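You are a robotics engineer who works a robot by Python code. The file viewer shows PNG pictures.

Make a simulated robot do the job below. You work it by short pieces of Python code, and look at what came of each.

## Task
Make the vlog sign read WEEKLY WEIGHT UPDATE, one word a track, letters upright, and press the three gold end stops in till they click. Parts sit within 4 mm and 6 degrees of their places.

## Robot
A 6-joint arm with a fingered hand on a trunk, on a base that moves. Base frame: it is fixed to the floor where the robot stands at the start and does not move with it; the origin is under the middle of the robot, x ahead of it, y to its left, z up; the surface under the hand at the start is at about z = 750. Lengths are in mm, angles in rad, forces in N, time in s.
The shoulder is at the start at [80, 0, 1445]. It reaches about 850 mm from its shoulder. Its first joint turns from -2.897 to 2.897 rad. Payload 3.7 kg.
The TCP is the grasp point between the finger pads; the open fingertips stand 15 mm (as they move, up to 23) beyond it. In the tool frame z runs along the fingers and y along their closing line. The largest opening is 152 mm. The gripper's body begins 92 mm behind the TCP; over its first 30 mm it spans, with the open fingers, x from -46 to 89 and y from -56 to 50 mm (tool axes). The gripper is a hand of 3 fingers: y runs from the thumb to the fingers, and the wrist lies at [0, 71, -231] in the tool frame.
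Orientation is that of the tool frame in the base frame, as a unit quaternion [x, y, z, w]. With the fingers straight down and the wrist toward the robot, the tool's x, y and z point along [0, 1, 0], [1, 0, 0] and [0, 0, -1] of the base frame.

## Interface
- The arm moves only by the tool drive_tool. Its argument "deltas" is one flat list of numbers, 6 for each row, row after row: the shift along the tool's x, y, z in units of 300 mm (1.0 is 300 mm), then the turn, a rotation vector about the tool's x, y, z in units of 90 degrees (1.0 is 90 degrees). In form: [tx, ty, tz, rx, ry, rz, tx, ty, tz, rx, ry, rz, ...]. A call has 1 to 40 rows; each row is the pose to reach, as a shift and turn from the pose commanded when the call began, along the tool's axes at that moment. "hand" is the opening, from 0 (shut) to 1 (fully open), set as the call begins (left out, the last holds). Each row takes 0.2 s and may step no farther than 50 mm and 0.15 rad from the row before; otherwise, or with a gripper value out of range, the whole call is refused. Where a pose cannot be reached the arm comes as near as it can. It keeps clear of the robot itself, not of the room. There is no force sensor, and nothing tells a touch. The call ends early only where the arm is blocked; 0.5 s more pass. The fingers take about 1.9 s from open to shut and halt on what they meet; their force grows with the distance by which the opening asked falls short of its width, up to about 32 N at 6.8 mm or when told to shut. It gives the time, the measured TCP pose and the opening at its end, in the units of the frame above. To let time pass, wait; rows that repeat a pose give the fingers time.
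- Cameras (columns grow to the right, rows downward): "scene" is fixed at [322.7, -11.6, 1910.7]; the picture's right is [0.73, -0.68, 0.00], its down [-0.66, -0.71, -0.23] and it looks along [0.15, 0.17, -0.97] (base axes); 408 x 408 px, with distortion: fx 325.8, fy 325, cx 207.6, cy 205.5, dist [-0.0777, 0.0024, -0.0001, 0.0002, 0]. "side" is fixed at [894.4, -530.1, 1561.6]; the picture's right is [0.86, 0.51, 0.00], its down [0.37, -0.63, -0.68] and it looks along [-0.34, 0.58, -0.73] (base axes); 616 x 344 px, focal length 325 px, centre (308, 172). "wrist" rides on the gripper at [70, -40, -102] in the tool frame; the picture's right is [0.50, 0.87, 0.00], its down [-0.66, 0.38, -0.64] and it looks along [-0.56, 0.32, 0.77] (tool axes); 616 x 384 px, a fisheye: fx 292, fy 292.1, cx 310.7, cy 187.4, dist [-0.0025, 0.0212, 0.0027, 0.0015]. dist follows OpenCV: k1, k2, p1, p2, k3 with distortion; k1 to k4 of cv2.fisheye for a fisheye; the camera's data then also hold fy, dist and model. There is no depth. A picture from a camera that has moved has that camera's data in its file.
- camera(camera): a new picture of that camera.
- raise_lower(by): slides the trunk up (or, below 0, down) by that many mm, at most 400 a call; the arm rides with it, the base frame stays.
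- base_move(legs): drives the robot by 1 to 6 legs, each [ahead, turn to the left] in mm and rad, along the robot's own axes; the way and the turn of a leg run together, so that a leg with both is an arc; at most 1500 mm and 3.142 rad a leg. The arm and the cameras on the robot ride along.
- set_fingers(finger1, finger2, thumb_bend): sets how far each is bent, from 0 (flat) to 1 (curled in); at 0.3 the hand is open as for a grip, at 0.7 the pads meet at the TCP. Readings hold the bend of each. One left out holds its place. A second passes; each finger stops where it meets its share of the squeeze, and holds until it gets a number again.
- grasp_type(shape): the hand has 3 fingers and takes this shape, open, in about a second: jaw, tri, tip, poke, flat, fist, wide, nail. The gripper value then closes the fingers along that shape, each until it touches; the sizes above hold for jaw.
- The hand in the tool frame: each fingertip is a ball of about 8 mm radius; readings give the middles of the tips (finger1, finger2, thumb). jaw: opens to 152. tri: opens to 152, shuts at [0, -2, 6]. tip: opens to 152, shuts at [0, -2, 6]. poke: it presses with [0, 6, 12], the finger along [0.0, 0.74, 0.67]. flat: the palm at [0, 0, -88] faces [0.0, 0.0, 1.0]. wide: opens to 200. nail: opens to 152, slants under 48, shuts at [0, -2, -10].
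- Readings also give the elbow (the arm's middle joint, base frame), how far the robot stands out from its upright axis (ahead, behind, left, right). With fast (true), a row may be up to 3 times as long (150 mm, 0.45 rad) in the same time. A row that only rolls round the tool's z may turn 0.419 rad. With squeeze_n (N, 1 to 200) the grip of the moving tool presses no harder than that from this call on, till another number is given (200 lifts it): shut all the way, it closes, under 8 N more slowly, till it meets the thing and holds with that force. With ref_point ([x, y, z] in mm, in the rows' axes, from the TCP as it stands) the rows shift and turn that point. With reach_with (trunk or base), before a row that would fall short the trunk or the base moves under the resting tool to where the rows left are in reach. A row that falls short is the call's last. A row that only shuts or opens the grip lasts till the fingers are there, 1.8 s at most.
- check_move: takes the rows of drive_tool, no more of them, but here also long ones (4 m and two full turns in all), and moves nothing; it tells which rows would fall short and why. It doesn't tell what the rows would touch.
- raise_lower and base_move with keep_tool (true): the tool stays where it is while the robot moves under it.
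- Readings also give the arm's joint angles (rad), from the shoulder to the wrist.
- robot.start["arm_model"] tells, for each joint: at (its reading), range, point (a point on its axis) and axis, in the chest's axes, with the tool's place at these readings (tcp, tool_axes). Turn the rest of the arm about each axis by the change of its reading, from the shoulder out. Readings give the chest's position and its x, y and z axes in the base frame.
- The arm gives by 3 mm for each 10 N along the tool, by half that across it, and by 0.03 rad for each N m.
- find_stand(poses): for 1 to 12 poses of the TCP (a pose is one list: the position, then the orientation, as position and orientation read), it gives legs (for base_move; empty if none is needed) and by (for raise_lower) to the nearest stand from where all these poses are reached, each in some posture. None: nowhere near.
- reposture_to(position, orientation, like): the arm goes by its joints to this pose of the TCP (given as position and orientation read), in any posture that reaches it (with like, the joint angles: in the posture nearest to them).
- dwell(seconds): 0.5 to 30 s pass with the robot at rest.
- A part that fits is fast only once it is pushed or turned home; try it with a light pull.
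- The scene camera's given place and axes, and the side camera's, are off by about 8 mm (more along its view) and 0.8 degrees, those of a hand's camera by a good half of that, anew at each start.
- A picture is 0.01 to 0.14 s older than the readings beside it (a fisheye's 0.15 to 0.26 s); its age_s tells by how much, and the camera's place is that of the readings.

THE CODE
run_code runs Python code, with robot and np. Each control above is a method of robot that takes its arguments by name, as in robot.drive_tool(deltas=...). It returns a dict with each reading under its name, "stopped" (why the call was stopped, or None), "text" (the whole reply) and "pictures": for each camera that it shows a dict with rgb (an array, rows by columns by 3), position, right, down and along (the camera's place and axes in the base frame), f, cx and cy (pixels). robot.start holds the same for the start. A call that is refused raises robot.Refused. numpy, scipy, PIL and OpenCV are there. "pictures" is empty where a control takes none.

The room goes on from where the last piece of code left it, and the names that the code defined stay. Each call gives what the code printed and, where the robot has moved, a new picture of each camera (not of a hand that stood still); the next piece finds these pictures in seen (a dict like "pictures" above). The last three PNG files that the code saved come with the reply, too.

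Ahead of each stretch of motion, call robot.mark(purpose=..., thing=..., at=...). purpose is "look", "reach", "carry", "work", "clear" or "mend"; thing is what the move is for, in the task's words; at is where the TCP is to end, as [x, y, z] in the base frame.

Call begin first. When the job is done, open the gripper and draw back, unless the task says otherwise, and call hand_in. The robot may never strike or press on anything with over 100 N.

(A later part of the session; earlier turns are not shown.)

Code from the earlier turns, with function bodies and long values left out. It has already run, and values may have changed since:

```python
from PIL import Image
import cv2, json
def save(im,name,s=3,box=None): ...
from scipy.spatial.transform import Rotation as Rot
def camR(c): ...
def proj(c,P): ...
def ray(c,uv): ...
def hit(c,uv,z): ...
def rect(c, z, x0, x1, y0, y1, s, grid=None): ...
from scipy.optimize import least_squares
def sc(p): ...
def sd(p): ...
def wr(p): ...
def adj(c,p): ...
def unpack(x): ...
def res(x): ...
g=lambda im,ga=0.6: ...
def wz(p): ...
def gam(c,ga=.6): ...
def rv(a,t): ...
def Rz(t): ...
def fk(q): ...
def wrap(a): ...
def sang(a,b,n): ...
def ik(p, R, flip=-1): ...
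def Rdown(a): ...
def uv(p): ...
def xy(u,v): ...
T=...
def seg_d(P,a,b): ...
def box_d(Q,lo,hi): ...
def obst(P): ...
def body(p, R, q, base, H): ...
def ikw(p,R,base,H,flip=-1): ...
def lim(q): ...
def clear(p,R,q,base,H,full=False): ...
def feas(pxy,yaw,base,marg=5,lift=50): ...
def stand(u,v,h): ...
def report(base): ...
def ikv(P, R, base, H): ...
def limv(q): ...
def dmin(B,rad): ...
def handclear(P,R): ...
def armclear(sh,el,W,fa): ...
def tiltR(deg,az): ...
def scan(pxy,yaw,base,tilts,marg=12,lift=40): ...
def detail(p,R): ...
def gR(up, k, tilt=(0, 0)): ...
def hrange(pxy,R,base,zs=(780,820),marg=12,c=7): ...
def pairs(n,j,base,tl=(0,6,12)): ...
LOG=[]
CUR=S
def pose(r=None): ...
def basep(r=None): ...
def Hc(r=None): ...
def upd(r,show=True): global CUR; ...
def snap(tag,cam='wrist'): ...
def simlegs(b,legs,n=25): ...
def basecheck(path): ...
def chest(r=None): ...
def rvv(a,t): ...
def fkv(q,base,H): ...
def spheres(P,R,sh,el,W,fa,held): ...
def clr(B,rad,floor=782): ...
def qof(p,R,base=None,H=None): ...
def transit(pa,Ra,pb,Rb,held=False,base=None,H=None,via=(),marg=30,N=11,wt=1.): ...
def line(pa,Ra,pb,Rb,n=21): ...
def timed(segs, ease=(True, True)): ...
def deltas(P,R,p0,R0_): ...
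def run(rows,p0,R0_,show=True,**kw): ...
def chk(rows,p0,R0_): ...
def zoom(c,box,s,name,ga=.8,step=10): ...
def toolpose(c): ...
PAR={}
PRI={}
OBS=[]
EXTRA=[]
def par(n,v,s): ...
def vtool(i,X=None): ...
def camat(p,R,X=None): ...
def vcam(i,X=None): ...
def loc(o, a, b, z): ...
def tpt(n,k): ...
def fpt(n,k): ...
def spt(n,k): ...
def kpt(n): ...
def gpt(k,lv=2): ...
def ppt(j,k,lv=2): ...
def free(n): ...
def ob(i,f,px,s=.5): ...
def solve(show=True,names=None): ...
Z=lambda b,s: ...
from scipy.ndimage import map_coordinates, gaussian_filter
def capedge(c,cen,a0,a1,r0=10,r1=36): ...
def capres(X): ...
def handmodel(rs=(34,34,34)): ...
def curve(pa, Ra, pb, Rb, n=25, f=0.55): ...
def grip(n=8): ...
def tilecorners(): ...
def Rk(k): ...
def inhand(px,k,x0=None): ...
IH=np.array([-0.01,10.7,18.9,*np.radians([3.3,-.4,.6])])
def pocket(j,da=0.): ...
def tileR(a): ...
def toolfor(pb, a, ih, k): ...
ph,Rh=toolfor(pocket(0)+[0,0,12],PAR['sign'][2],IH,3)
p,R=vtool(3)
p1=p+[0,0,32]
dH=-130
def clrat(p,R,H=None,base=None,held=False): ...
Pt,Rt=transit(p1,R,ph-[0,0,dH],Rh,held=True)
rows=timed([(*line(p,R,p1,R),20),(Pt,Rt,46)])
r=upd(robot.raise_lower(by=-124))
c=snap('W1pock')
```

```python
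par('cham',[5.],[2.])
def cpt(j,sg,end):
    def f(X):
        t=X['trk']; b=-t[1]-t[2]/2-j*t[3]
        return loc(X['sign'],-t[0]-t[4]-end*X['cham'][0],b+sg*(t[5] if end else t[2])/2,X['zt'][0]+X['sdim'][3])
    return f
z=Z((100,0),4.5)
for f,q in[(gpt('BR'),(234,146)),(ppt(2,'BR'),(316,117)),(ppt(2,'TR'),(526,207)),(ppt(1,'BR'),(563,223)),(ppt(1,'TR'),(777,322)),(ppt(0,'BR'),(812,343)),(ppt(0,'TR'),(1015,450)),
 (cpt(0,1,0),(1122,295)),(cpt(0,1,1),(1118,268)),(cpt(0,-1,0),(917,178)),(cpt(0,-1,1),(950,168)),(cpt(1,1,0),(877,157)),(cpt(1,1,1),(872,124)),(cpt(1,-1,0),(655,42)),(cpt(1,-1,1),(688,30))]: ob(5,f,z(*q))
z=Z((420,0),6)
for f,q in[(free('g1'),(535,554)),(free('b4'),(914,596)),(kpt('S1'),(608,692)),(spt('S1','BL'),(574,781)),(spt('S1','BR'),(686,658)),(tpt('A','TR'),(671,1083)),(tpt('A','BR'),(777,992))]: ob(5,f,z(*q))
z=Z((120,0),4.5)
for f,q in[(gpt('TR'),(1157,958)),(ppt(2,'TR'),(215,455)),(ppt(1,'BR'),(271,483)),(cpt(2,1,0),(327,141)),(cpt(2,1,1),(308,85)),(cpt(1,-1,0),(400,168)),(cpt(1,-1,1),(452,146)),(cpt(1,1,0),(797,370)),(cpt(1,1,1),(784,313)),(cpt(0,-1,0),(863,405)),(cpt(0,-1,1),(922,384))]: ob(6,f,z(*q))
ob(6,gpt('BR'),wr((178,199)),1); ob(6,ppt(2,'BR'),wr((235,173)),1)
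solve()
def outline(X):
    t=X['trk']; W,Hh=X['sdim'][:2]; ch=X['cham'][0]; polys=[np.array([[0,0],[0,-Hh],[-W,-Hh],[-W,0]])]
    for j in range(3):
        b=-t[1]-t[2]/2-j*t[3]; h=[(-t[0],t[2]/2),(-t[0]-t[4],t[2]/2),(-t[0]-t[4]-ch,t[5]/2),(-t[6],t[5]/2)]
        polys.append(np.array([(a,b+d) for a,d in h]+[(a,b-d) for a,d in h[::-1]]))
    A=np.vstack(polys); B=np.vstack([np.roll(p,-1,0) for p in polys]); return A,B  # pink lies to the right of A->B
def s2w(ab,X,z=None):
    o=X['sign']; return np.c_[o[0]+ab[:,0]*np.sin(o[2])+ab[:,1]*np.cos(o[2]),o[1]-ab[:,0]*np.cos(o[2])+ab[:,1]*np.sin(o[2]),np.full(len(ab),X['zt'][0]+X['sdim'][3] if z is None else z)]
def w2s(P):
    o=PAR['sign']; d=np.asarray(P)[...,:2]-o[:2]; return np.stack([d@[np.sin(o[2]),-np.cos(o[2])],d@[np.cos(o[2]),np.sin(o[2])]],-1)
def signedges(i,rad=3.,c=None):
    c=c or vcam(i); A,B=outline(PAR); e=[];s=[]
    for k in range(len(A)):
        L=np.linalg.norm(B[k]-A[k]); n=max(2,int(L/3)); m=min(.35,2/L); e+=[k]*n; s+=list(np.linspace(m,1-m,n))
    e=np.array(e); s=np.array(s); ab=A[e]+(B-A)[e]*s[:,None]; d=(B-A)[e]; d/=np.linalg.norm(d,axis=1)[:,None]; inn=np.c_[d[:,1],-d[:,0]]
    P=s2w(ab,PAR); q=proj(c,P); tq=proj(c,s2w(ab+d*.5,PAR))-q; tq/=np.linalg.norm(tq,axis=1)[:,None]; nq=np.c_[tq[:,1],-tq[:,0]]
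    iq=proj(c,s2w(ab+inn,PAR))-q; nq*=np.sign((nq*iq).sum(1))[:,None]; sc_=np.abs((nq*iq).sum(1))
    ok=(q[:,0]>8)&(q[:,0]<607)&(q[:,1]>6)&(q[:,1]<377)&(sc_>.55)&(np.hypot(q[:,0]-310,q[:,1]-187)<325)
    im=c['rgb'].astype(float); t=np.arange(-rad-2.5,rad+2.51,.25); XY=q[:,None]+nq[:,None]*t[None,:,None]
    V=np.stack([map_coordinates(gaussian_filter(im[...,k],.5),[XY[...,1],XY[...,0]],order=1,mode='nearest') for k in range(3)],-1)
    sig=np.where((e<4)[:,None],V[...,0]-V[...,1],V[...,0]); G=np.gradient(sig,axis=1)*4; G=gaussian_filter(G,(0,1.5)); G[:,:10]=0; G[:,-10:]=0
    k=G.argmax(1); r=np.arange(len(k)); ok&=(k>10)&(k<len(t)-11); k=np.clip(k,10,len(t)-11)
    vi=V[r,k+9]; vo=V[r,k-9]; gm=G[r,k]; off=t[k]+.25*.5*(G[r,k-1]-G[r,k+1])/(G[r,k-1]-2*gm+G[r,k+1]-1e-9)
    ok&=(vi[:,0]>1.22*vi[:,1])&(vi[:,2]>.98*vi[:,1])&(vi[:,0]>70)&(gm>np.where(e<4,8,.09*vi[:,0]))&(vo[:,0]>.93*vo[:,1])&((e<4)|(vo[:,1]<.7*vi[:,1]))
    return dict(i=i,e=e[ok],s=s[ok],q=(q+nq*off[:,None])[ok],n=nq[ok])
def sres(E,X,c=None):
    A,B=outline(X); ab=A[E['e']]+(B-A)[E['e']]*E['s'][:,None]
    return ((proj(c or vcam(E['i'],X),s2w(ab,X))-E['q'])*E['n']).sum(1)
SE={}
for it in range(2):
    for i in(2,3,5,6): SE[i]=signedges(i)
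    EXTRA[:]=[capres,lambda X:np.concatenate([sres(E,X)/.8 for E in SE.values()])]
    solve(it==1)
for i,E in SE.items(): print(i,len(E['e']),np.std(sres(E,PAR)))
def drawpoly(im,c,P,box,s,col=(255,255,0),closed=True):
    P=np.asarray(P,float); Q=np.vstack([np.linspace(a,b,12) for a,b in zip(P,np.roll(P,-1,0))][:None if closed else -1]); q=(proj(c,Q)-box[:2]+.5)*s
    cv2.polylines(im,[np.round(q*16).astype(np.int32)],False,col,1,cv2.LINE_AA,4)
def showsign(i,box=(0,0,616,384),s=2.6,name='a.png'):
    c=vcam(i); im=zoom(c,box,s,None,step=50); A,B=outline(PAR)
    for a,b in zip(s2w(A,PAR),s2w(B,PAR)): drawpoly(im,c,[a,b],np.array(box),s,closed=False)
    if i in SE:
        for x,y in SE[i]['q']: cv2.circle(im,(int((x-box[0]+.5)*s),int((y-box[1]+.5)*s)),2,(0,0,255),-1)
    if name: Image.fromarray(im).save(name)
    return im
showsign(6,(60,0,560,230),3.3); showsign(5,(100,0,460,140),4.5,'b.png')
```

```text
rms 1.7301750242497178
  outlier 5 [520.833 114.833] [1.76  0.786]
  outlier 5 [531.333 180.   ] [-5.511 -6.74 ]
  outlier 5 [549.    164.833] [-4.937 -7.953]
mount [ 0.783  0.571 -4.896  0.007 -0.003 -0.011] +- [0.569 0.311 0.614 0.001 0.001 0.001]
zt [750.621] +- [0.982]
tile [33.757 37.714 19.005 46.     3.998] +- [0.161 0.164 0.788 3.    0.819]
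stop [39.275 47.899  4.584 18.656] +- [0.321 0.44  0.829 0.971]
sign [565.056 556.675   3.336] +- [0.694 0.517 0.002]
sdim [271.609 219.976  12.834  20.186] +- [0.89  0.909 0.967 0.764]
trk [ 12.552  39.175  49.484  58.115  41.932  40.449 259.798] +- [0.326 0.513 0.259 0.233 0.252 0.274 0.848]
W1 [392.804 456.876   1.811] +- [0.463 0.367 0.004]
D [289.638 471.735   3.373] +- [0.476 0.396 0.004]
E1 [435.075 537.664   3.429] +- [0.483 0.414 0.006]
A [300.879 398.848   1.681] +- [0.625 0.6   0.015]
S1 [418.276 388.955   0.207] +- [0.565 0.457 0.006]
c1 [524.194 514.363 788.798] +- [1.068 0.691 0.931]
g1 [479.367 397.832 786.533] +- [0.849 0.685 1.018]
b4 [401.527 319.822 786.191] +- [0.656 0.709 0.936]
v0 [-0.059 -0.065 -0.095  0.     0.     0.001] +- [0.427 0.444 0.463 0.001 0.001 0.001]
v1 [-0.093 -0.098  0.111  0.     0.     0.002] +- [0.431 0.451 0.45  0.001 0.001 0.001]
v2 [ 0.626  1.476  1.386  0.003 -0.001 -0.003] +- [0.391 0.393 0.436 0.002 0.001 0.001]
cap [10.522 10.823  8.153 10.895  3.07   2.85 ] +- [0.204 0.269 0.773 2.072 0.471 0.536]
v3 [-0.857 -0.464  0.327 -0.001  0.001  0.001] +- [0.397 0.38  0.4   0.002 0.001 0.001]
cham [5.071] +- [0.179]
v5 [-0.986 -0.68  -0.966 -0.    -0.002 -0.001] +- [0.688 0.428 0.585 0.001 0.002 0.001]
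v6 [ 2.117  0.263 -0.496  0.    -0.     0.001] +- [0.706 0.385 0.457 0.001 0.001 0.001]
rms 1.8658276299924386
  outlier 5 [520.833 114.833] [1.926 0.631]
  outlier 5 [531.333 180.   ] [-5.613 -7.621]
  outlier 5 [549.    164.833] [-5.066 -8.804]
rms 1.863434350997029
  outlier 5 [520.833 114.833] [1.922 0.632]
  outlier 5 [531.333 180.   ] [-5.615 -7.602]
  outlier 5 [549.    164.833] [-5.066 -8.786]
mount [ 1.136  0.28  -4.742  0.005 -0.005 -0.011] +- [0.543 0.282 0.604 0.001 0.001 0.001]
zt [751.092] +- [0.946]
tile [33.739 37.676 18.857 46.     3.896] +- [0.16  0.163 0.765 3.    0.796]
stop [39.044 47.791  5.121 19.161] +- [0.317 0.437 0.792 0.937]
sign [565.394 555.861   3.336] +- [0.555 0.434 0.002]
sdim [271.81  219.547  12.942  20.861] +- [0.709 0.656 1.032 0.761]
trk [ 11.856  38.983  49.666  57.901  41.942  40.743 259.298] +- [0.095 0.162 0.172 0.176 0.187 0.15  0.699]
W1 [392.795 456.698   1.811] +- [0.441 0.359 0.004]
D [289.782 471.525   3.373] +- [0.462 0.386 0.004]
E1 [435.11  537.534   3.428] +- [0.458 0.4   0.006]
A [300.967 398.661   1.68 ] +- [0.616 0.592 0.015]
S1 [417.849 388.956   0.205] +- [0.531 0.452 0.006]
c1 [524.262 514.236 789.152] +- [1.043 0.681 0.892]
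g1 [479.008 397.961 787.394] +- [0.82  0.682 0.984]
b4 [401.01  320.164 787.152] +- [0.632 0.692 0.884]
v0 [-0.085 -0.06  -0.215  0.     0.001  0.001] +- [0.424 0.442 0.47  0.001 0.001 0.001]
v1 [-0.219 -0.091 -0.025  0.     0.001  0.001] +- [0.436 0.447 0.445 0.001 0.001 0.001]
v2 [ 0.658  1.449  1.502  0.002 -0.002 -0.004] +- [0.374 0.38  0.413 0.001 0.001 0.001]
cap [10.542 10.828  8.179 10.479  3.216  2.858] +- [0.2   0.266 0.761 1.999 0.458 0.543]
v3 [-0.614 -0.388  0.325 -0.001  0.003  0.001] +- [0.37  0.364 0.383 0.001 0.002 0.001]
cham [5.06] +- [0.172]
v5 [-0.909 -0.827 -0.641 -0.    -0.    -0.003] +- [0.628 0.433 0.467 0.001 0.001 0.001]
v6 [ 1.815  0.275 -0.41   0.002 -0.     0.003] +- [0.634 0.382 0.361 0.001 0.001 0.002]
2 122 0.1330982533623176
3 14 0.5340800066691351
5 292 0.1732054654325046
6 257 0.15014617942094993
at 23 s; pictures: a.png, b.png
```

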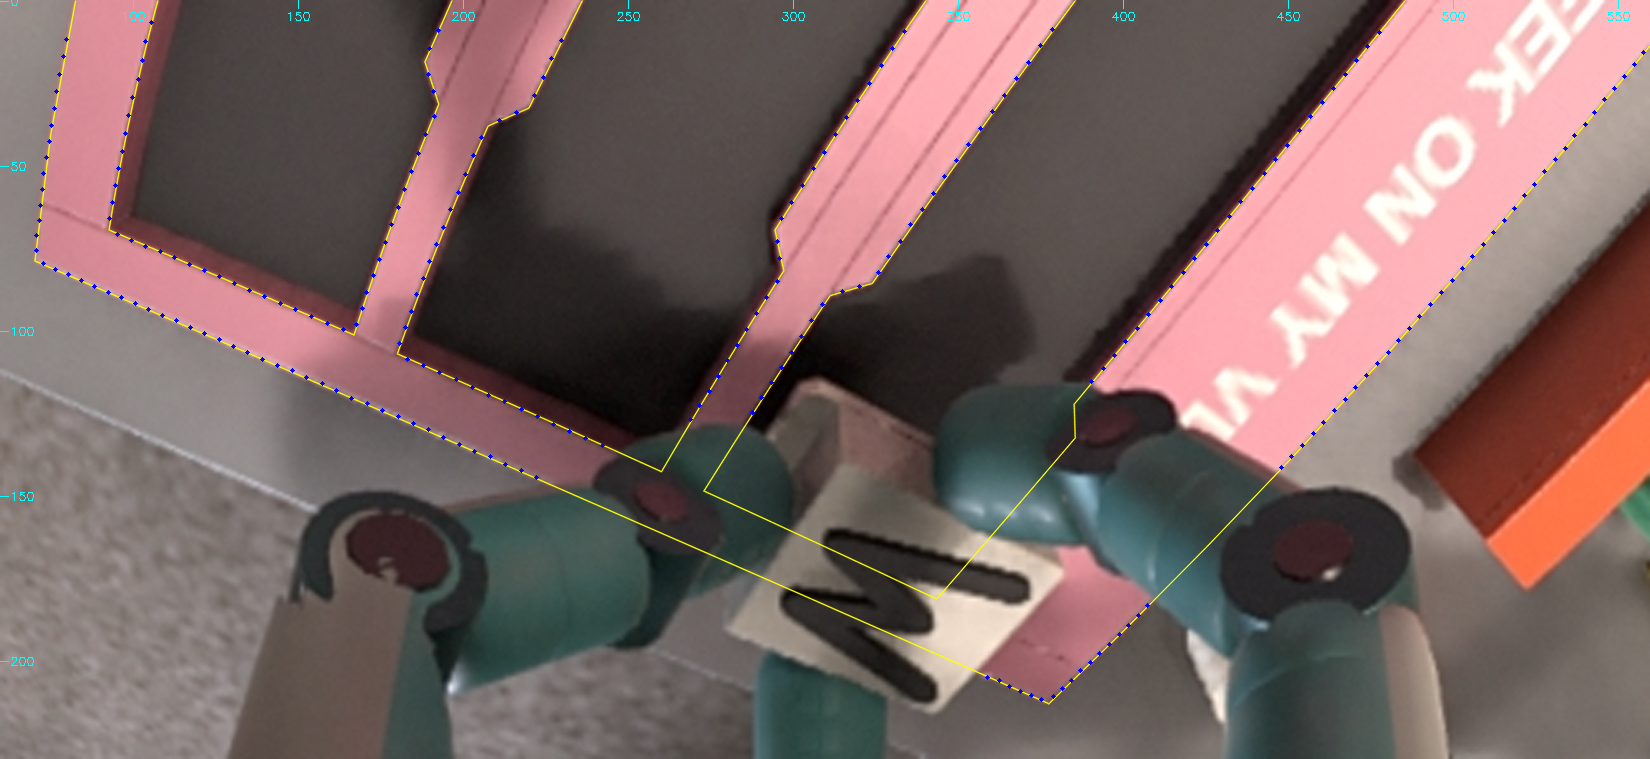

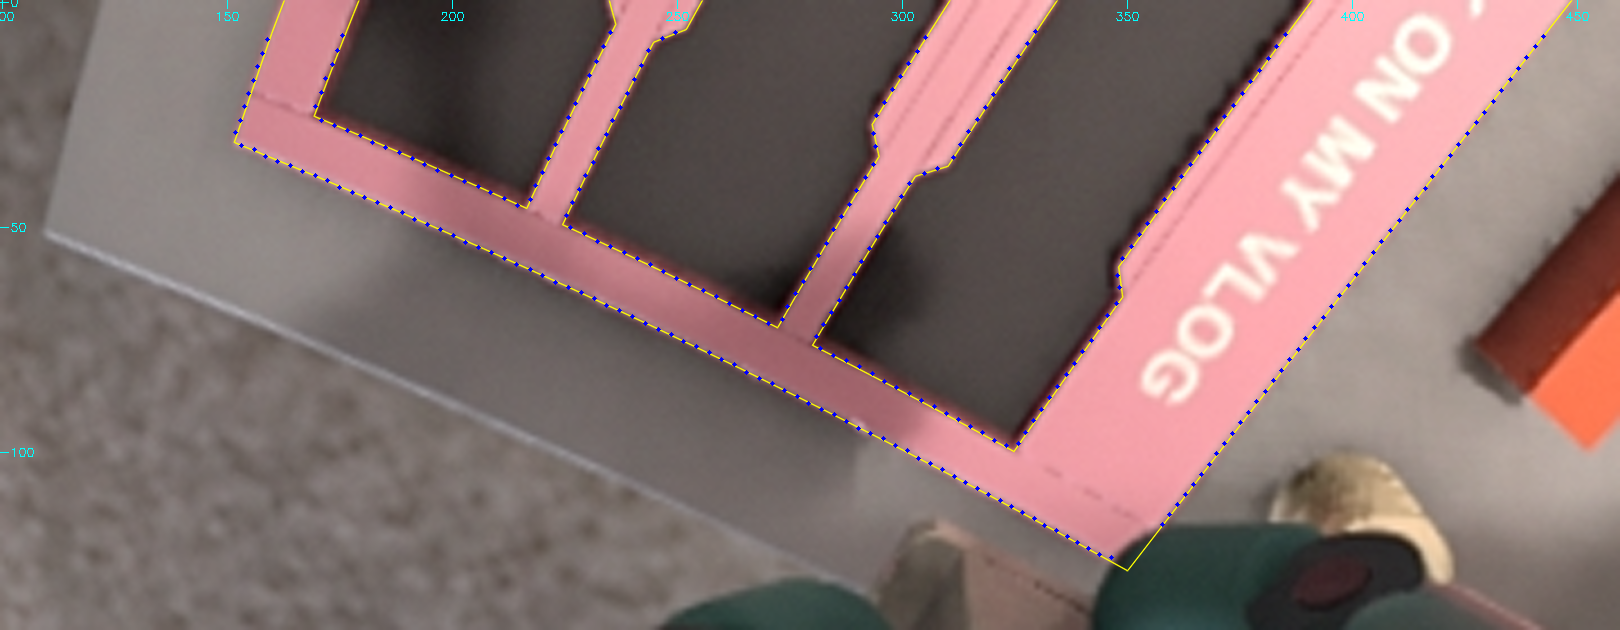

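```python
OBS[:]=[o for o in OBS if not(o[0]==5 and o[2][1]>160 and o[2][0]>520)]
VS=np.array([1,1,1,.002,.002,.002])
for k in PAR:
    if k[0]=='v' and k[1:].isdigit(): PRI[k]=(np.zeros(6),VS.copy())
PRI['tile']=(np.array([34,38,19,47,3.5]),np.array([.3,.3,1.5,.3,1]))
solve(['mount','zt','tile','stop','sign','sdim','trk','v2','v3','v5','v6'])
def sampler(c):
    im=c['rgb'].astype(float); sm=[gaussian_filter(im[...,k],.6) for k in range(3)]
    return lambda XY: np.stack([map_coordinates(s,[XY[...,1],XY[...,0]],order=1,mode='nearest') for s in sm],-1)
def teal(V): return (V[...,1]+V[...,2])/2>V[...,0]*1.12+2
def rectedges(w,l,h,n=22):
    C=np.array([[-w/2,l/2,h],[w/2,l/2,h],[w/2,-l/2,h],[-w/2,-l/2,h]]); s=np.linspace(.06,.94,n)[:,None]
    P=np.vstack([a+(b-a)*s for a,b in zip(C,np.roll(C,-1,0))]); D=np.repeat([(b-a)/np.linalg.norm(b-a) for a,b in zip(C,np.roll(C,-1,0))],n,0); return P,D,C
def place(x,Rb): return Rot.from_rotvec(x[3:]).as_matrix()@Rb,x[:3]
def edgeobs(c,sm,P,D,Rm,t,rad,dark=True):
    q=proj(c,P@Rm.T+t); tq=proj(c,(P+D*.5)@Rm.T+t)-q; tq/=np.linalg.norm(tq,axis=1)[:,None]; nq=np.c_[tq[:,1],-tq[:,0]]
    cen=proj(c,P.mean(0)@Rm.T+t); nq*=np.sign(((cen-q)*nq).sum(1))[:,None]
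    ts=np.arange(-rad-1.5,rad+1.51,.25); V=np.mean([sm(q[:,None]+nq[:,None]*ts[None,:,None]+tq[:,None]*a) for a in(-1,0,1)],0)
    G=np.linalg.norm(gaussian_filter(np.gradient(V,axis=1),(0,1.2,0)),axis=2)*4; G[:,:6]=0; G[:,-6:]=0
    lum=V.mean(2); ref=np.percentile(lum[:,-1],60)
    k=(G*np.exp(-ts**2/(2*(rad*1.2)**2))).argmax(1); r=np.arange(len(k)); ok=(k>6)&(k<len(ts)-7); k=np.clip(k,6,len(ts)-7); gm=G[r,k]
    off=ts[k]+np.clip(.125*(G[r,k-1]-G[r,k+1])/(G[r,k-1]-2*gm+G[r,k+1]-1e-9),-.25,.25)
    ok&=(gm>3)&~teal(V[r,k+6])&~teal(V[r,k-6])&~teal(V[:,-1])&(q[:,0]>4)&(q[:,0]<611)&(q[:,1]>4)&(q[:,1]<379)
    if dark: ok&=(lum[:,len(ts)//2:].min(1)>.5*ref)
    return q+nq*off[:,None],nq,ok,gm
def fitrect(c,x0,Rb,sig,dims=None,search=(3,3,1.5,5),dark=True,xp=None):
    # x: bottom centre and rotation vector in c's frame; sig: prior widths
    w,l,h=dims if dims is not None else PAR['tile'][:3]; P,D,C=rectedges(w,l,h); sm=sampler(c); x=np.array(x0,float); xp=x.copy() if xp is None else xp
    if search:
        im=c['rgb'].astype(np.float32); gx=np.stack([gaussian_filter(im[...,k],.9,order=(0,1)) for k in range(3)],-1); gy=np.stack([gaussian_filter(im[...,k],.9,order=(1,0)) for k in range(3)],-1)
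        bad=cv2.dilate(teal(im).astype(np.uint8),np.ones((3,3),np.uint8))>0
        if dark: bad|=cv2.dilate(((im.max(2)<62)&(im.max(2)-im.min(2)<14)).astype(np.uint8),np.ones((3,3),np.uint8))>0 if False else False
        best=(-1,); dd=np.array([[a,b,z] for a in np.arange(-search[0],search[0]+.01,.5) for b in np.arange(-search[1],search[1]+.01,.5) for z in np.unique([-search[2],0,search[2]])])
        for ya in np.radians(np.arange(-search[3],search[3]+.1,1.25)):
            xx=x.copy(); xx[3:]=(Rot.from_rotvec([0,0,ya])*Rot.from_rotvec(x[3:])).as_rotvec(); Rm,t=place(xx,Rb)
            q0=proj(c,P@Rm.T+t); tq=proj(c,(P+D*.5)@Rm.T+t)-q0; tq/=np.linalg.norm(tq,axis=1)[:,None]; nq=np.c_[tq[:,1],-tq[:,0]]; nq*=np.sign(((q0.mean(0)-q0)*nq).sum(1))[:,None]
            q=proj(c,(P@Rm.T+t)[None]+dd[:,None]); ix=np.clip(np.round(q[...,0]).astype(int),0,615); iy=np.clip(np.round(q[...,1]).astype(int),0,383)
            gn=np.linalg.norm(gx[iy,ix]*nq[None,:,0,None]+gy[iy,ix]*nq[None,:,1,None],axis=2); gt=np.linalg.norm(gx[iy,ix]*tq[None,:,0,None]+gy[iy,ix]*tq[None,:,1,None],axis=2)
            s=np.sqrt(np.clip(gn-gt,0,25)); s[bad[iy,ix]]=1.
            qi=q+nq[None]*2.5; vi=im[np.clip(np.round(qi[...,1]).astype(int),0,383),np.clip(np.round(qi[...,0]).astype(int),0,615)].mean(2); s=s*(vi>.5*np.percentile(vi,75))
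            s=s.sum(1); k=s.argmax()
            if s[k]>best[0]: xx[:3]+=dd[k]; best=(s[k],xx)
        x=best[1]
    for rad in(2,1.5,1.25):
        q,nq,ok,gm=edgeobs(c,sm,P,D,*place(x,Rb),rad,dark); wg=np.clip(gm/12,.3,1)[ok]
        def f(y):
            Rm,t=place(y,Rb); return np.r_[((proj(c,P[ok]@Rm.T+t)-q[ok])*nq[ok]).sum(1)*wg/.5,(y-xp)/sig]
        o=least_squares(f,x,loss='soft_l1',x_scale=sig); x=o.x
    sd_=np.sqrt(np.diag(np.linalg.inv(o.jac.T@o.jac)))
    return x,dict(q=q[ok],n=nq[ok],P=P[ok],cnt=ok.reshape(4,-1).sum(1),rms=np.std(o.fun[:-6])*.5,sd=sd_,c=c,Rb=Rb,C=C,x=x)
def showfit(I,s=6,half=68,foot=True):
    c=I['c']; Rm,t=place(I['x'],I['Rb']); cen=proj(c,(I['C'].mean(0)*.6)@Rm.T+t).astype(int); x0=int(np.clip(cen[0]-half,0,616-2*half)); y0=int(np.clip(cen[1]-half,0,384-2*half)); box=np.array([x0,y0,x0+2*half,y0+2*half])
    im=zoom(c,box,s,None,step=20); drawpoly(im,c,I['C']@Rm.T+t,box,s)
    if foot: drawpoly(im,c,rectedges(PAR['tile'][0],PAR['tile'][3],PAR['tile'][4])[2]@Rm.T+t,box,s,(0,255,0))
    for x,y in I['q']: cv2.circle(im,(int((x-box[0]+.5)*s),int((y-box[1]+.5)*s)),2,(255,0,0),-1)
    return im
def handcam(i):
    c=camat(np.zeros(3),np.eye(3)); c['rgb']=LOG[i]['rgb']; return c
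SIGH=np.array([2,3,2,.06,.04,.08])
ims=[]
for i in(3,4,5,6):
    x,I=fitrect(handcam(i),IH if i>3 else np.array([-1,8.8,21.4,0,0,0]),Rk(3),SIGH); print(i,x[:3],np.degrees(x[3:]),I['cnt'],I['rms'],I['sd']); ims.append(showfit(I))
Image.fromarray(np.vstack([np.hstack(ims[:2]),np.hstack(ims[2:])])).save('a.png')
```

```text
rms 0.7847497904655376
  outlier 5 [520.833 114.833] [1.656 0.464]
mount [ 1.088  0.086 -4.589  0.003 -0.005 -0.012] +- [0.647 0.357 0.659 0.001 0.001 0.001]
zt [751.242] +- [0.964]
tile [33.871 37.8   18.213 47.     3.325] +- [0.149 0.154 0.619 0.3   0.633]
stop [38.815 47.602  5.768 19.776] +- [0.317 0.437 0.714 0.847]
sign [564.724 555.763   3.335] +- [0.672 0.609 0.002]
sdim [271.148 219.538  13.014  20.813] +- [0.811 0.797 0.98  0.672]
trk [ 11.85   39.093  49.652  57.892  41.937  40.752 258.706] +- [0.098 0.182 0.2   0.213 0.207 0.172 0.793]
v2 [ 0.725  1.327  1.362  0.002 -0.002 -0.004] +- [0.56  0.555 0.571 0.002 0.002 0.001]
v3 [-0.546 -0.499  0.175 -0.001  0.003  0.001] +- [0.555 0.551 0.576 0.002 0.002 0.001]
v5 [-0.857 -0.988 -0.357 -0.     0.002 -0.003] +- [0.789 0.664 0.667 0.002 0.002 0.002]
v6 [ 1.288  0.071 -0.186  0.002 -0.001  0.003] +- [0.776 0.61  0.548 0.002 0.001 0.002]
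3 [ 0.613  8.037 19.56 ] [-0.551 -0.48   0.256] [22 11 22 22] 0.20630538224196499 [0.401 0.296 0.407 0.008 0.008 0.004]
4 [-0.078 10.971 19.038] [ 2.443 -0.747  0.108] [22  8 17 13] 0.3197380521329947 [0.419 0.343 0.485 0.008 0.008 0.005]
5 [ 0.128 11.268 18.949] [ 2.897 -0.412 -0.008] [22  5 19  9] 0.16070759013792546 [0.394 0.305 0.431 0.007 0.01  0.006]
6 [ 0.262 11.211 18.993] [ 2.828  0.15  -0.414] [22  4 19  8] 0.14273296539180705 [0.464 0.32  0.448 0.008 0.014 0.008]
at 23 s; pictures: a.png
```

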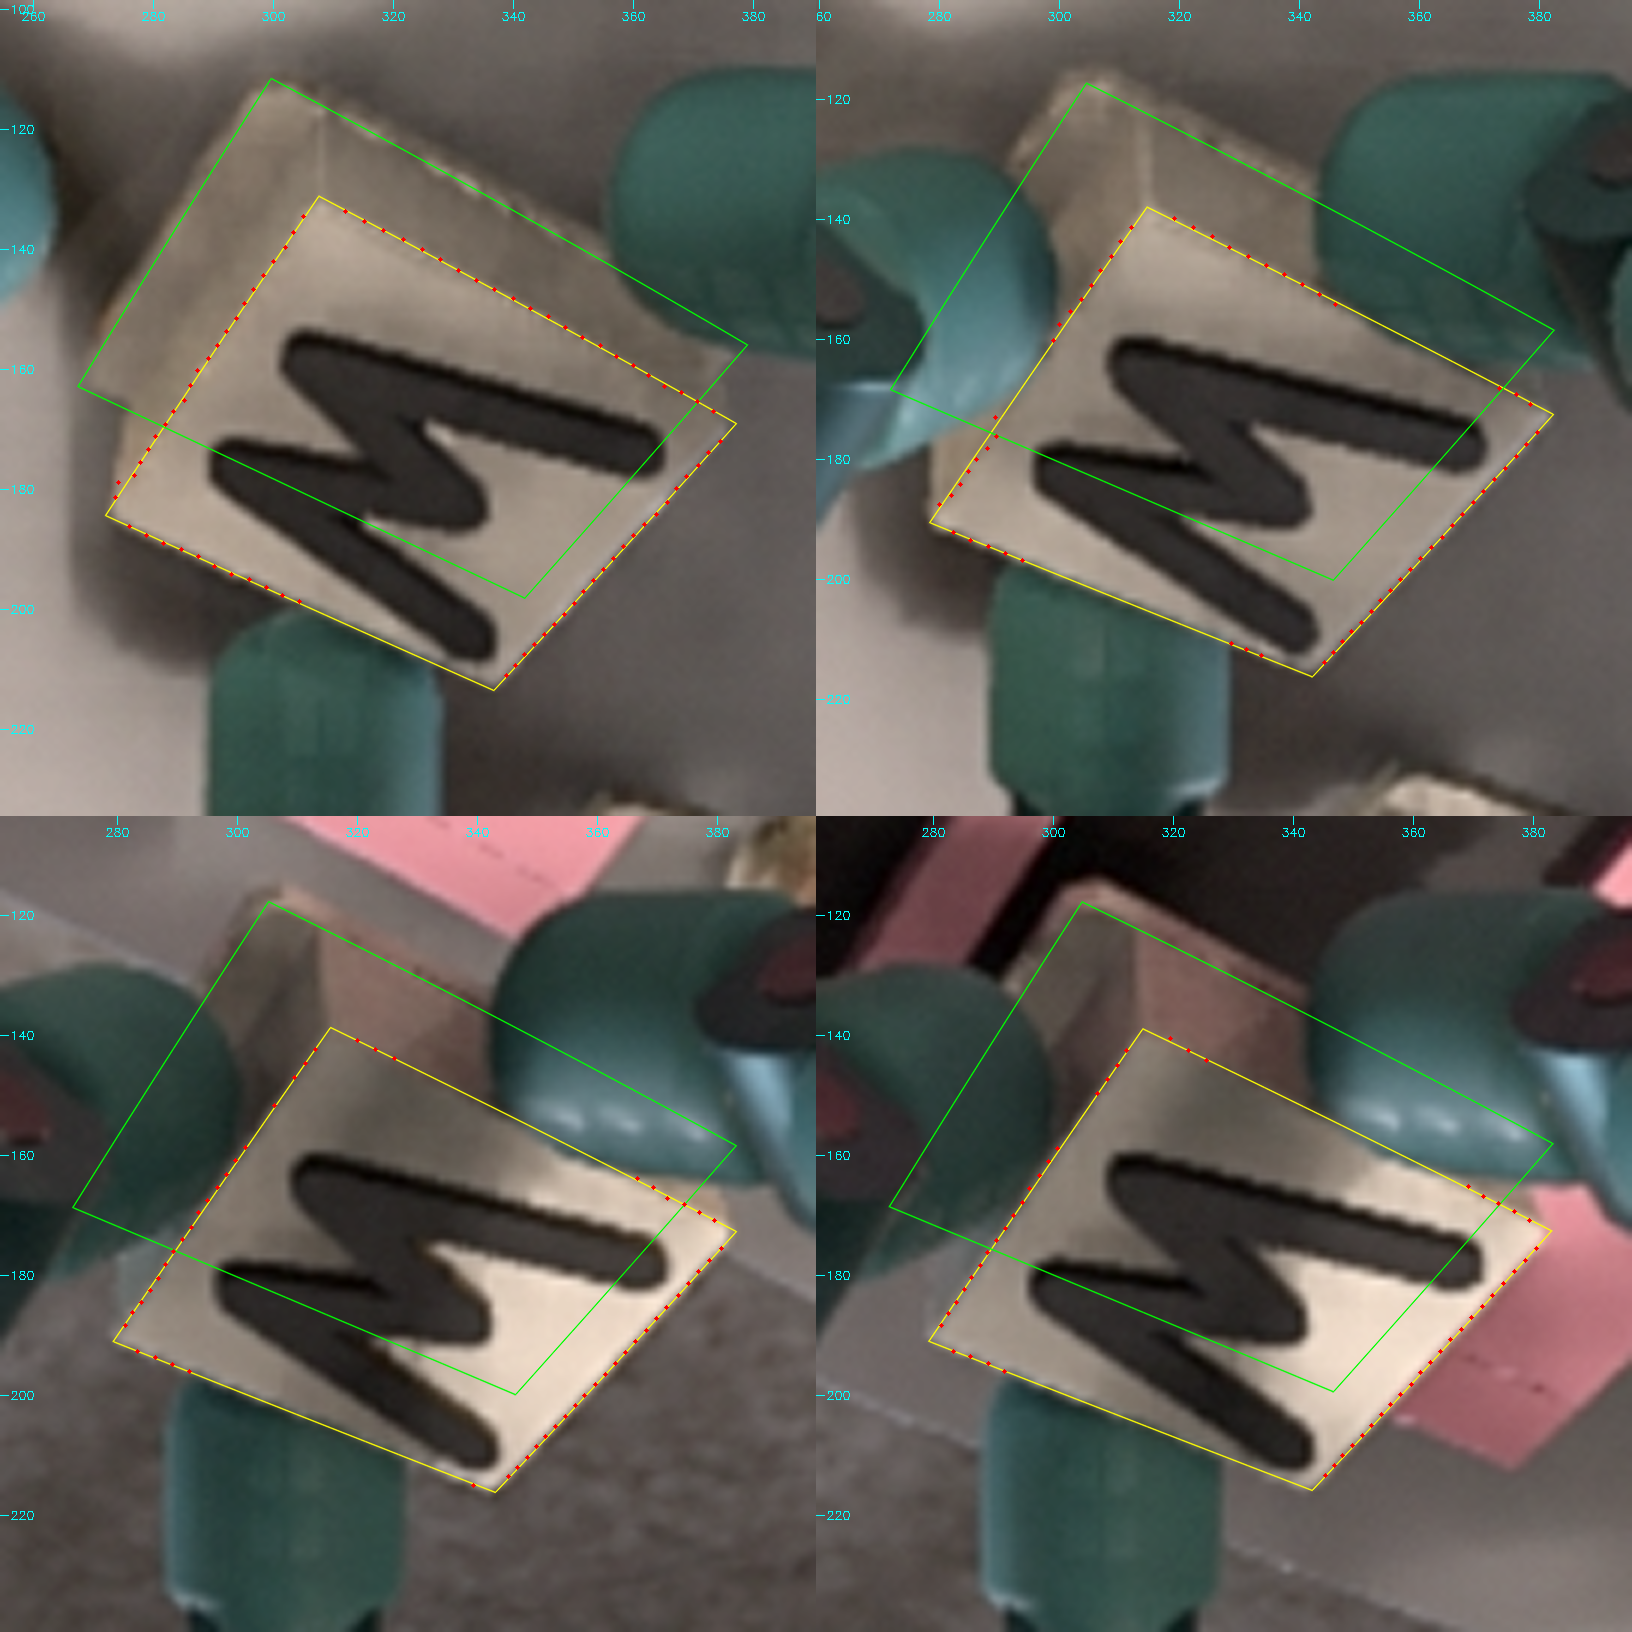

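```python
def fitview(i,show=True):
    if i<0: i+=len(LOG)
    k='v%d'%i
    if k not in PAR: par(k,np.zeros(6),VS)
    for rad in(6,3,2):
        E=signedges(i,rad)
        def f(x):
            X=dict(PAR); X[k]=x; return np.r_[sres(E,X)/.6,x/(VS*1.5)]
        o=least_squares(f,PAR[k],loss='soft_l1',x_scale=VS); PAR[k]=o.x
    sd_=np.sqrt(np.diag(np.linalg.inv(o.jac.T@o.jac))); SE[i]=E
    if show: print('view',i,len(E['e']),'pts rms %.2f'%np.std(sres(E,PAR)),'corr',o.x,'sd',sd_[:3])
    return vtool(i)
def relpose(p,R,ih,k,j):
    pb=p+R@ih[:3]; Rt=R@Rot.from_rotvec(ih[3:]).as_matrix()@Rk(k); d=w2s(pb)-w2s(pocket(j)); ya=np.degrees(wrap(np.arctan2(Rt[1,1],Rt[0,1])-PAR['sign'][2]))
    print('part vs pocket: along %.2f across %.2f above rim %.2f yaw %.2f tilt %.1f; TCP above rim %.2f'%(*d,pb[2]-pocket(j)[2],ya,np.degrees(np.arccos(Rt[2,2])),p[2]-pocket(j)[2])); return d,pb[2]-pocket(j)[2],ya
def leveltool(j,ih,k,ztcp,da=0.,Rt=None):
    R=gR(np.degrees(PAR['sign'][2]),k) if Rt is None else Rt; up=R@Rot.from_rotvec(ih[3:]).as_matrix()@Rk(k)[:,1]
    R=Rz(wrap(PAR['sign'][2]-np.arctan2(up[1],up[0])))@R; p=pocket(j,da)-R@ih[:3]; p[2]=pocket(j)[2]+ztcp; return p,R
IH=np.array([.15,11.2,19.0,*np.radians([2.85,-.3,-.1])])
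p,R=fitview(6); relpose(p,R,IH,3,0)
pt,Rt_=leveltool(0,IH,3,23); print(pt-p)
rows=timed([(*curve(p,R,pt,Rt_,f=.7),8)]); print(len(rows[0]))
r=run(rows,p,R); snap('W1rim'); p2,R2=fitview(-1); print('err',p2-pt,np.degrees(Rot.from_matrix(R2@Rt_.T).as_rotvec()))
x,I=fitrect(handcam(-1),IH,Rk(3),SIGH*.5); print(x[:3],np.degrees(x[3:])); relpose(p2,R2,IH,3,0)
showsign(len(LOG)-1,(180,20,460,230),5)
```

```text
view 6 259 pts rms 0.14 corr [ 1.27   0.009 -0.185  0.002 -0.001  0.003] sd [0.056 0.117 0.09 ]
part vs pocket: along 2.83 across -0.69 above rim 16.17 yaw 0.94 tilt 0.1; TCP above rim 34.58
[ -1.016  -3.347 -11.58 ]
2
t 23.7 stop None p [644.  538.3 794.4] yaw 190.71 tilt 0.58 grip 27.7 H 1320.9 q [-0.45   0.682  0.     0.822 -0.44  -0.948 -2.417]
view 7 260 pts rms 0.19 corr [-0.345 -1.39   0.262  0.001 -0.001  0.003] sd [0.045 0.11  0.08 ]
err [-1.308 -0.744 -0.242] [-0.285  0.397 -0.045]
[-0.022 11.314 19.198] [ 2.733 -0.342 -0.13 ]
part vs pocket: along -0.54 across 1.57 above rim 3.85 yaw -0.04 tilt 2.4; TCP above rim 22.76
at 24 s; pictures: scene, wrist, side, a.png
```

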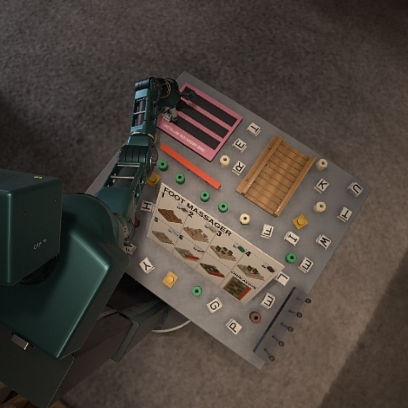

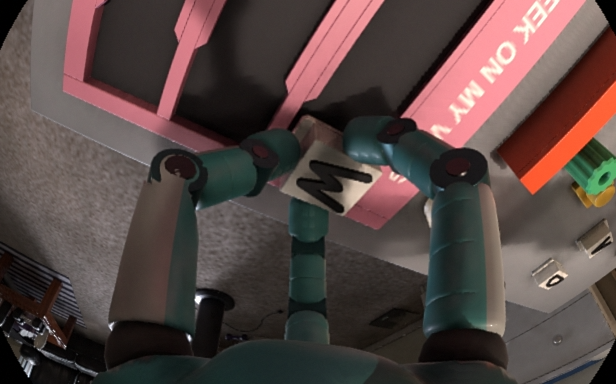

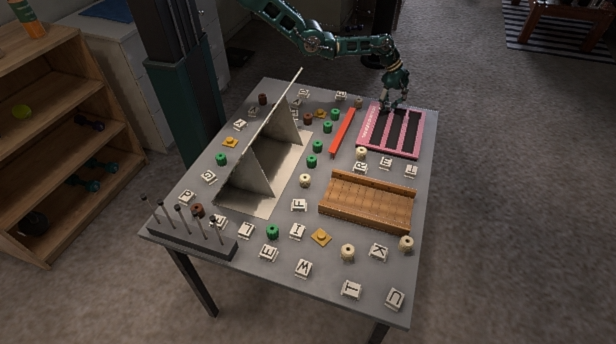

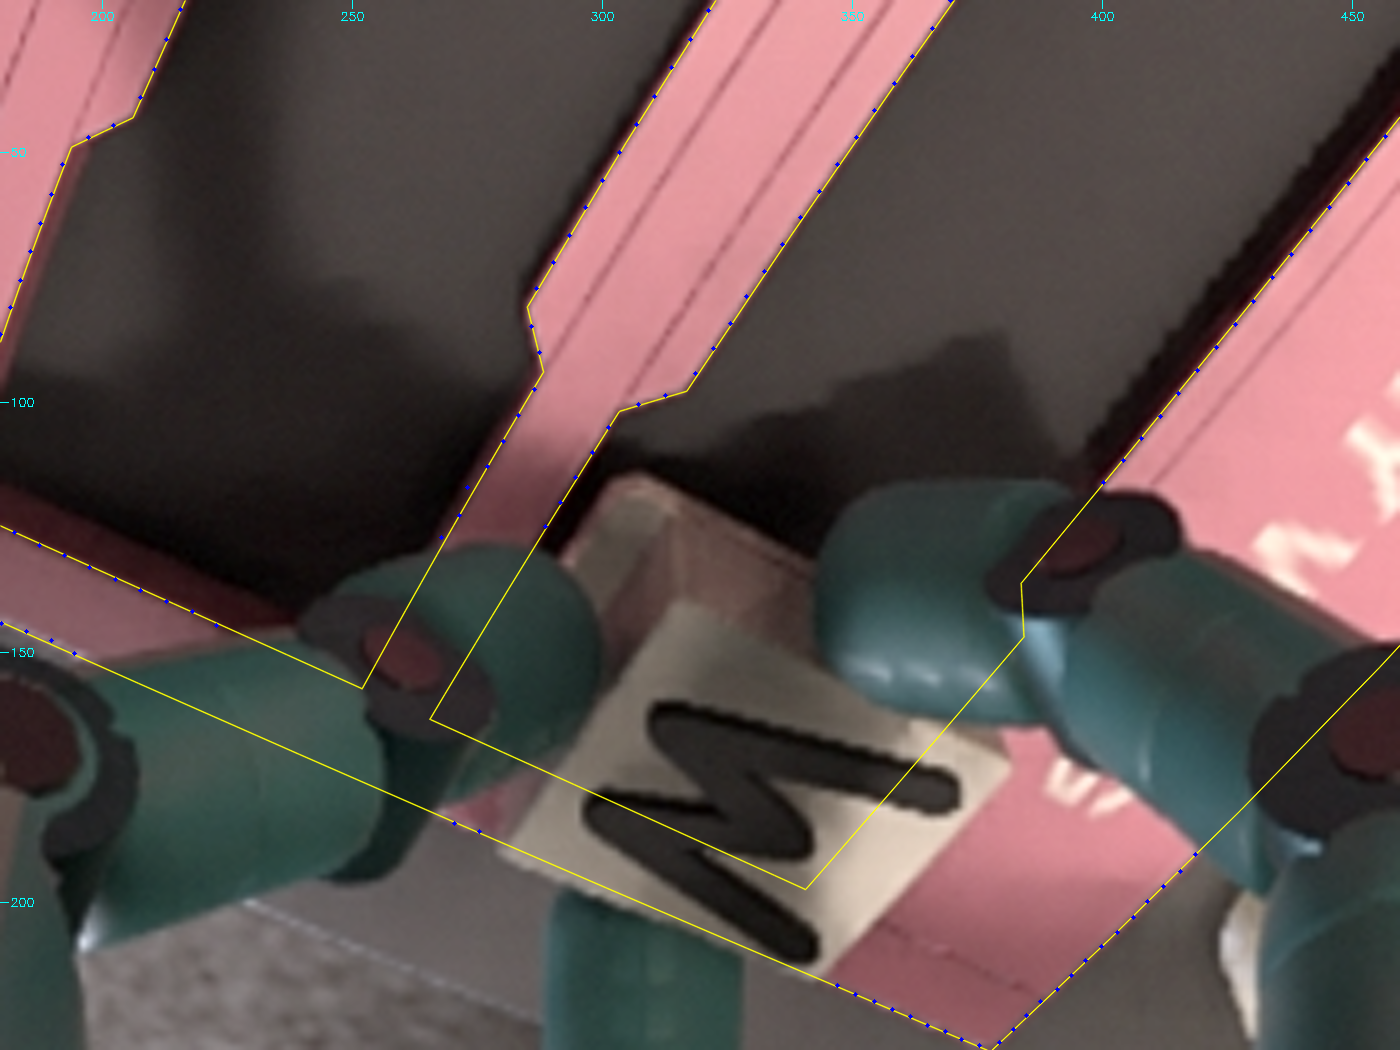

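```python
np.set_printoptions(precision=4,suppress=True,linewidth=170)
def qv(i): p,R=vtool(i); rd=LOG[i]['rd']; return qof(p,R,chest(LOG[2]['rd']),Hc(rd))
q6=qv(6); q7=qv(7); qc=qof(pt,Rt_,chest(LOG[2]['rd']),Hc())
print('cmd  6>7',qc-q6); print('vis  6>7',q7-q6); print('read 6>7',np.array(LOG[7]['rd']['joint angles'])-LOG[6]['rd']['joint angles'])
q2=qv(2); q3=qv(3); b=chest(LOG[2]['rd']); p2_,R2_=vtool(2)
Rg_=gR(np.degrees(1.813),3); qc=qof(np.array([394.494,450.068,770.3])-np.array([391.62,448.42,817.89])+p2_,Rg_@toolpose(LOG[2])[1].T@Rot.from_rotvec([-.002,0,.003]).as_matrix()@R2_,b,1445.5)
print('cmd  2>3',qc-q2); print('vis  2>3',q3-q2); print('read 2>3',np.array(LOG[3]['rd']['joint angles'])-LOG[2]['rd']['joint angles'])
for i in(2,3,5,6,7): print(i,'vis-read',qv(i)-LOG[i]['rd']['joint angles'])
pn,Rn=leveltool(0,IH,3,15.3); qn=qof(pn,Rn,b,Hc()); print('next',qn-q7)
def jac(q,base=None,H=None):
    base=chest() if base is None else base; H=Hc() if H is None else H
    Q=np.tile(q,(8,1)); Q[1:]+=np.eye(7)*1e-4; P=fkv(Q,base,H)[0]; return (P[1:]-P[0]).T/1e-4
J=jac(q7); print('mm per mrad along/across/z'); print(np.vstack([(w2s(p2+J.T*1e-3)-w2s(p2)).T,J[2]*1e-3]))
```

```text
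cmd  6>7 [-0.0092 -0.053   0.      0.0459 -0.0541  0.0371  0.0556]
vis  6>7 [-0.0094 -0.0507  0.      0.0425 -0.0513  0.03    0.0529]
read 6>7 [-0.008 -0.048  0.     0.035 -0.053  0.035  0.056]
cmd  2>3 [-0.0005  0.0862  0.     -0.3324  0.0147  0.2345  0.0911]
vis  2>3 [ 0.006   0.0746  0.     -0.3103  0.0149  0.2275  0.0798]
read 2>3 [ 0.002  0.077  0.    -0.308  0.016  0.224  0.089]
2 vis-read [-0.002   0.0035  0.     -0.0019  0.0019 -0.0009  0.0075]
3 vis-read [ 0.0019  0.0011  0.     -0.0042  0.0008  0.0026 -0.0017]
5 vis-read [ 0.0006  0.0013  0.     -0.0053 -0.0017  0.0021  0.0061]
6 vis-read [ 0.002   0.0004  0.     -0.0015  0.0011  0.0054 -0.0017]
7 vis-read [ 0.0005 -0.0023  0.      0.0061  0.0029  0.0004 -0.0048]
next [ 0.0003  0.0065  0.     -0.0436 -0.0153  0.0415  0.0234]
mm per mrad along/across/z
[[-0.4922  0.281   0.      0.1509  0.1907  0.1462  0.0941]
 [-0.2663 -0.4447  0.     -0.2389  0.1233 -0.1742 -0.0002]
 [ 0.      0.5584  0.      0.3166 -0.0376  0.0513 -0.0004]]
at 24 s; pictures: none, as the robot has not moved
```

```python
np.set_printoptions(precision=3,suppress=True,linewidth=170)
def sdir():
    a=PAR['sign'][2]; return np.array([np.sin(a),-np.cos(a),0]),np.array([np.cos(a),np.sin(a),0])
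EA,EB=sdir(); p,R=vtool(7)
pt=p+EA*.3-EB*1.1+[0,0,15.4-22.76]
rows=timed([(*curve(p,R,pt,R,f=.35),3)]); print(len(rows[0]))
r=run(rows,p,R); snap('W1in'); p2,R2=fitview(-1); print('err',p2-pt,np.degrees(Rot.from_matrix(R2@R.T).as_rotvec()))
x,I=fitrect(handcam(-1),IH,Rk(3),SIGH*.5); print(x[:3],np.degrees(x[3:])); relpose(p2,R2,x,3,0)
showsign(len(LOG)-1,(180,20,460,230),5)
```

```text
3
t 24.8 stop None p [644.5 537.6 788.7] yaw 190.71 tilt 0.47 grip 27.9 H 1320.9 q [-0.449  0.698  0.     0.768 -0.452 -0.909 -2.398]
view 8 254 pts rms 0.21 corr [ 0.592  0.149  0.1    0.002 -0.001  0.003] sd [0.041 0.108 0.079]
err [0.669 0.181 1.445] [ 0.084 -0.042  0.044]
[ 0.218 10.122 18.479] [ 7.996  0.078 -0.743]
part vs pocket: along -0.24 across -1.32 above rim -1.57 yaw 0.68 tilt 7.6; TCP above rim 16.84
at 25 s; pictures: scene, wrist, side, a.png
```

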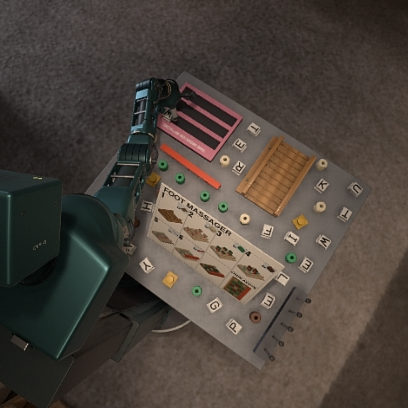

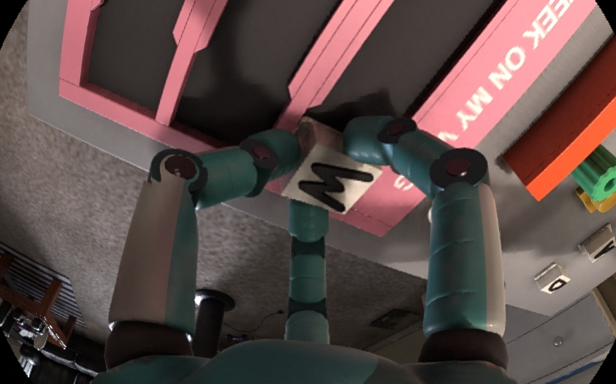

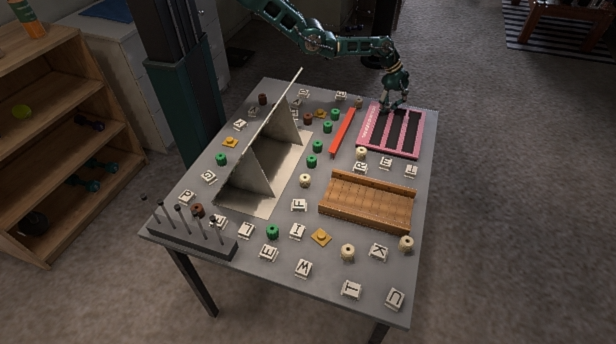

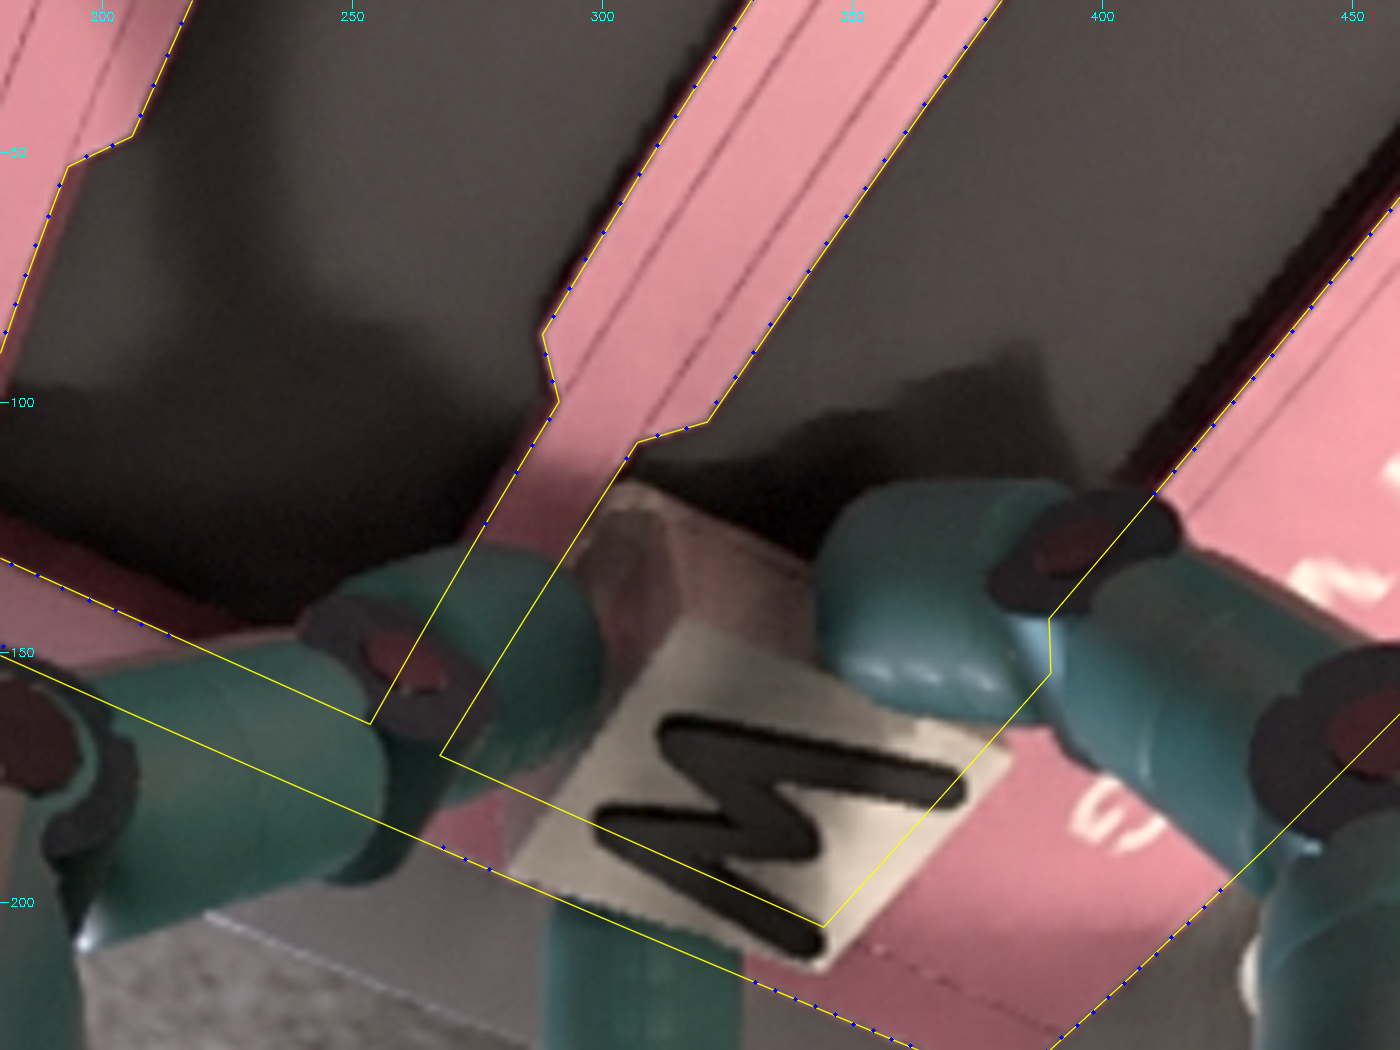

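```python
def tilefit_world(i,n,sig=(3,3,1,.003,.003,.1),search=(2,2,0,3)):
    o=PAR[n] if n in PAR else np.r_[T[n][:2],np.radians(T[n][2])]
    return fitrect(vcam(i),np.r_[o[:2],PAR['zt'][0],0,0,0],tileR(o[2]),np.array(sig),search=search)
def tilerect(I,h,s=16,half=30):
    Rm,t=place(I['x'],I['Rb']); a=(np.arange(2*half*s)+.5)/s-half; A,B=np.meshgrid(a,-a)
    q=proj(I['c'],np.stack([A,B,np.full_like(A,h)],-1)@Rm.T+t).astype(np.float32); im=cv2.remap(g(I['c']['rgb'],.75),q[...,0],q[...,1],cv2.INTER_CUBIC)
    for v in range(-half+1,half):
        k=int((half-v)*s); cv2.line(im,(0,k),(14 if v%5==0 else 6,k),(0,255,255),1); k2=int((half+v)*s); cv2.line(im,(k2,0),(k2,14 if v%5==0 else 6),(0,255,255),1)
        if v%5==0: cv2.putText(im,str(v),(16,k+4),0,.4,(0,255,255),1); cv2.putText(im,str(v),(k2-8,26),0,.4,(0,255,255),1)
    for v in(-24,-19,19,24):
        k=int((half-v)*s)
        for x in range(0,2*half*s,24): cv2.line(im,(x,k),(x+3,k),(255,0,0),1)
    for v in(-17,17):
        k=int((half+v)*s)
        for x in range(0,2*half*s,24): cv2.line(im,(k,x),(k,x+3),(255,0,0),1)
    return im
ims=[]
for i,n in[(3,'D'),(3,'E1'),(3,'W1'),(2,'W1')]:
    x,I=tilefit_world(i,n); print(i,n,x,I['cnt'],I['rms'],'cam in tile frame',place(x,I['Rb'])[0].T@(I['c']['position']-x[:3])); ims.append(tilerect(I,PAR['tile'][2]-15,14))
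Image.fromarray(np.vstack([np.hstack(ims[:2]),np.hstack(ims[2:])])).save('a.png')
Image.fromarray(np.hstack([zoom(LOG[i],(270,95,350,165),11,None,.6) for i in(7,8)])).save('b.png'); print(CUR['fingertips'])
```

```text
3 D [290.335 471.038 752.004   0.007  -0.     -0.001] [22 22 22 22] 0.17737734677122766 cam in tile frame [-86.047 -26.935 127.089]
3 E1 [434.864 536.818 752.137   0.002   0.001  -0.01 ] [22 22  5 22] 0.10171996829250453 cam in tile frame [-111.684  134.253  126.586]
3 W1 [392.346 455.861 752.52    0.002   0.     -0.006] [22 12 21 22] 0.21154790046167793 cam in tile frame [-69.314 -48.3   126.108]
2 W1 [392.254 456.088 753.082   0.001  -0.      0.008] [22 22 22 22] 0.3193752935097433 cam in tile frame [-73.287 -43.984 172.86 ]
[[22.7, 12.7, 5.6], [-23.0, 13.2, 6.1], [0.8, -13.0, 4.3]]
at 25 s; pictures: a.png, b.png
```

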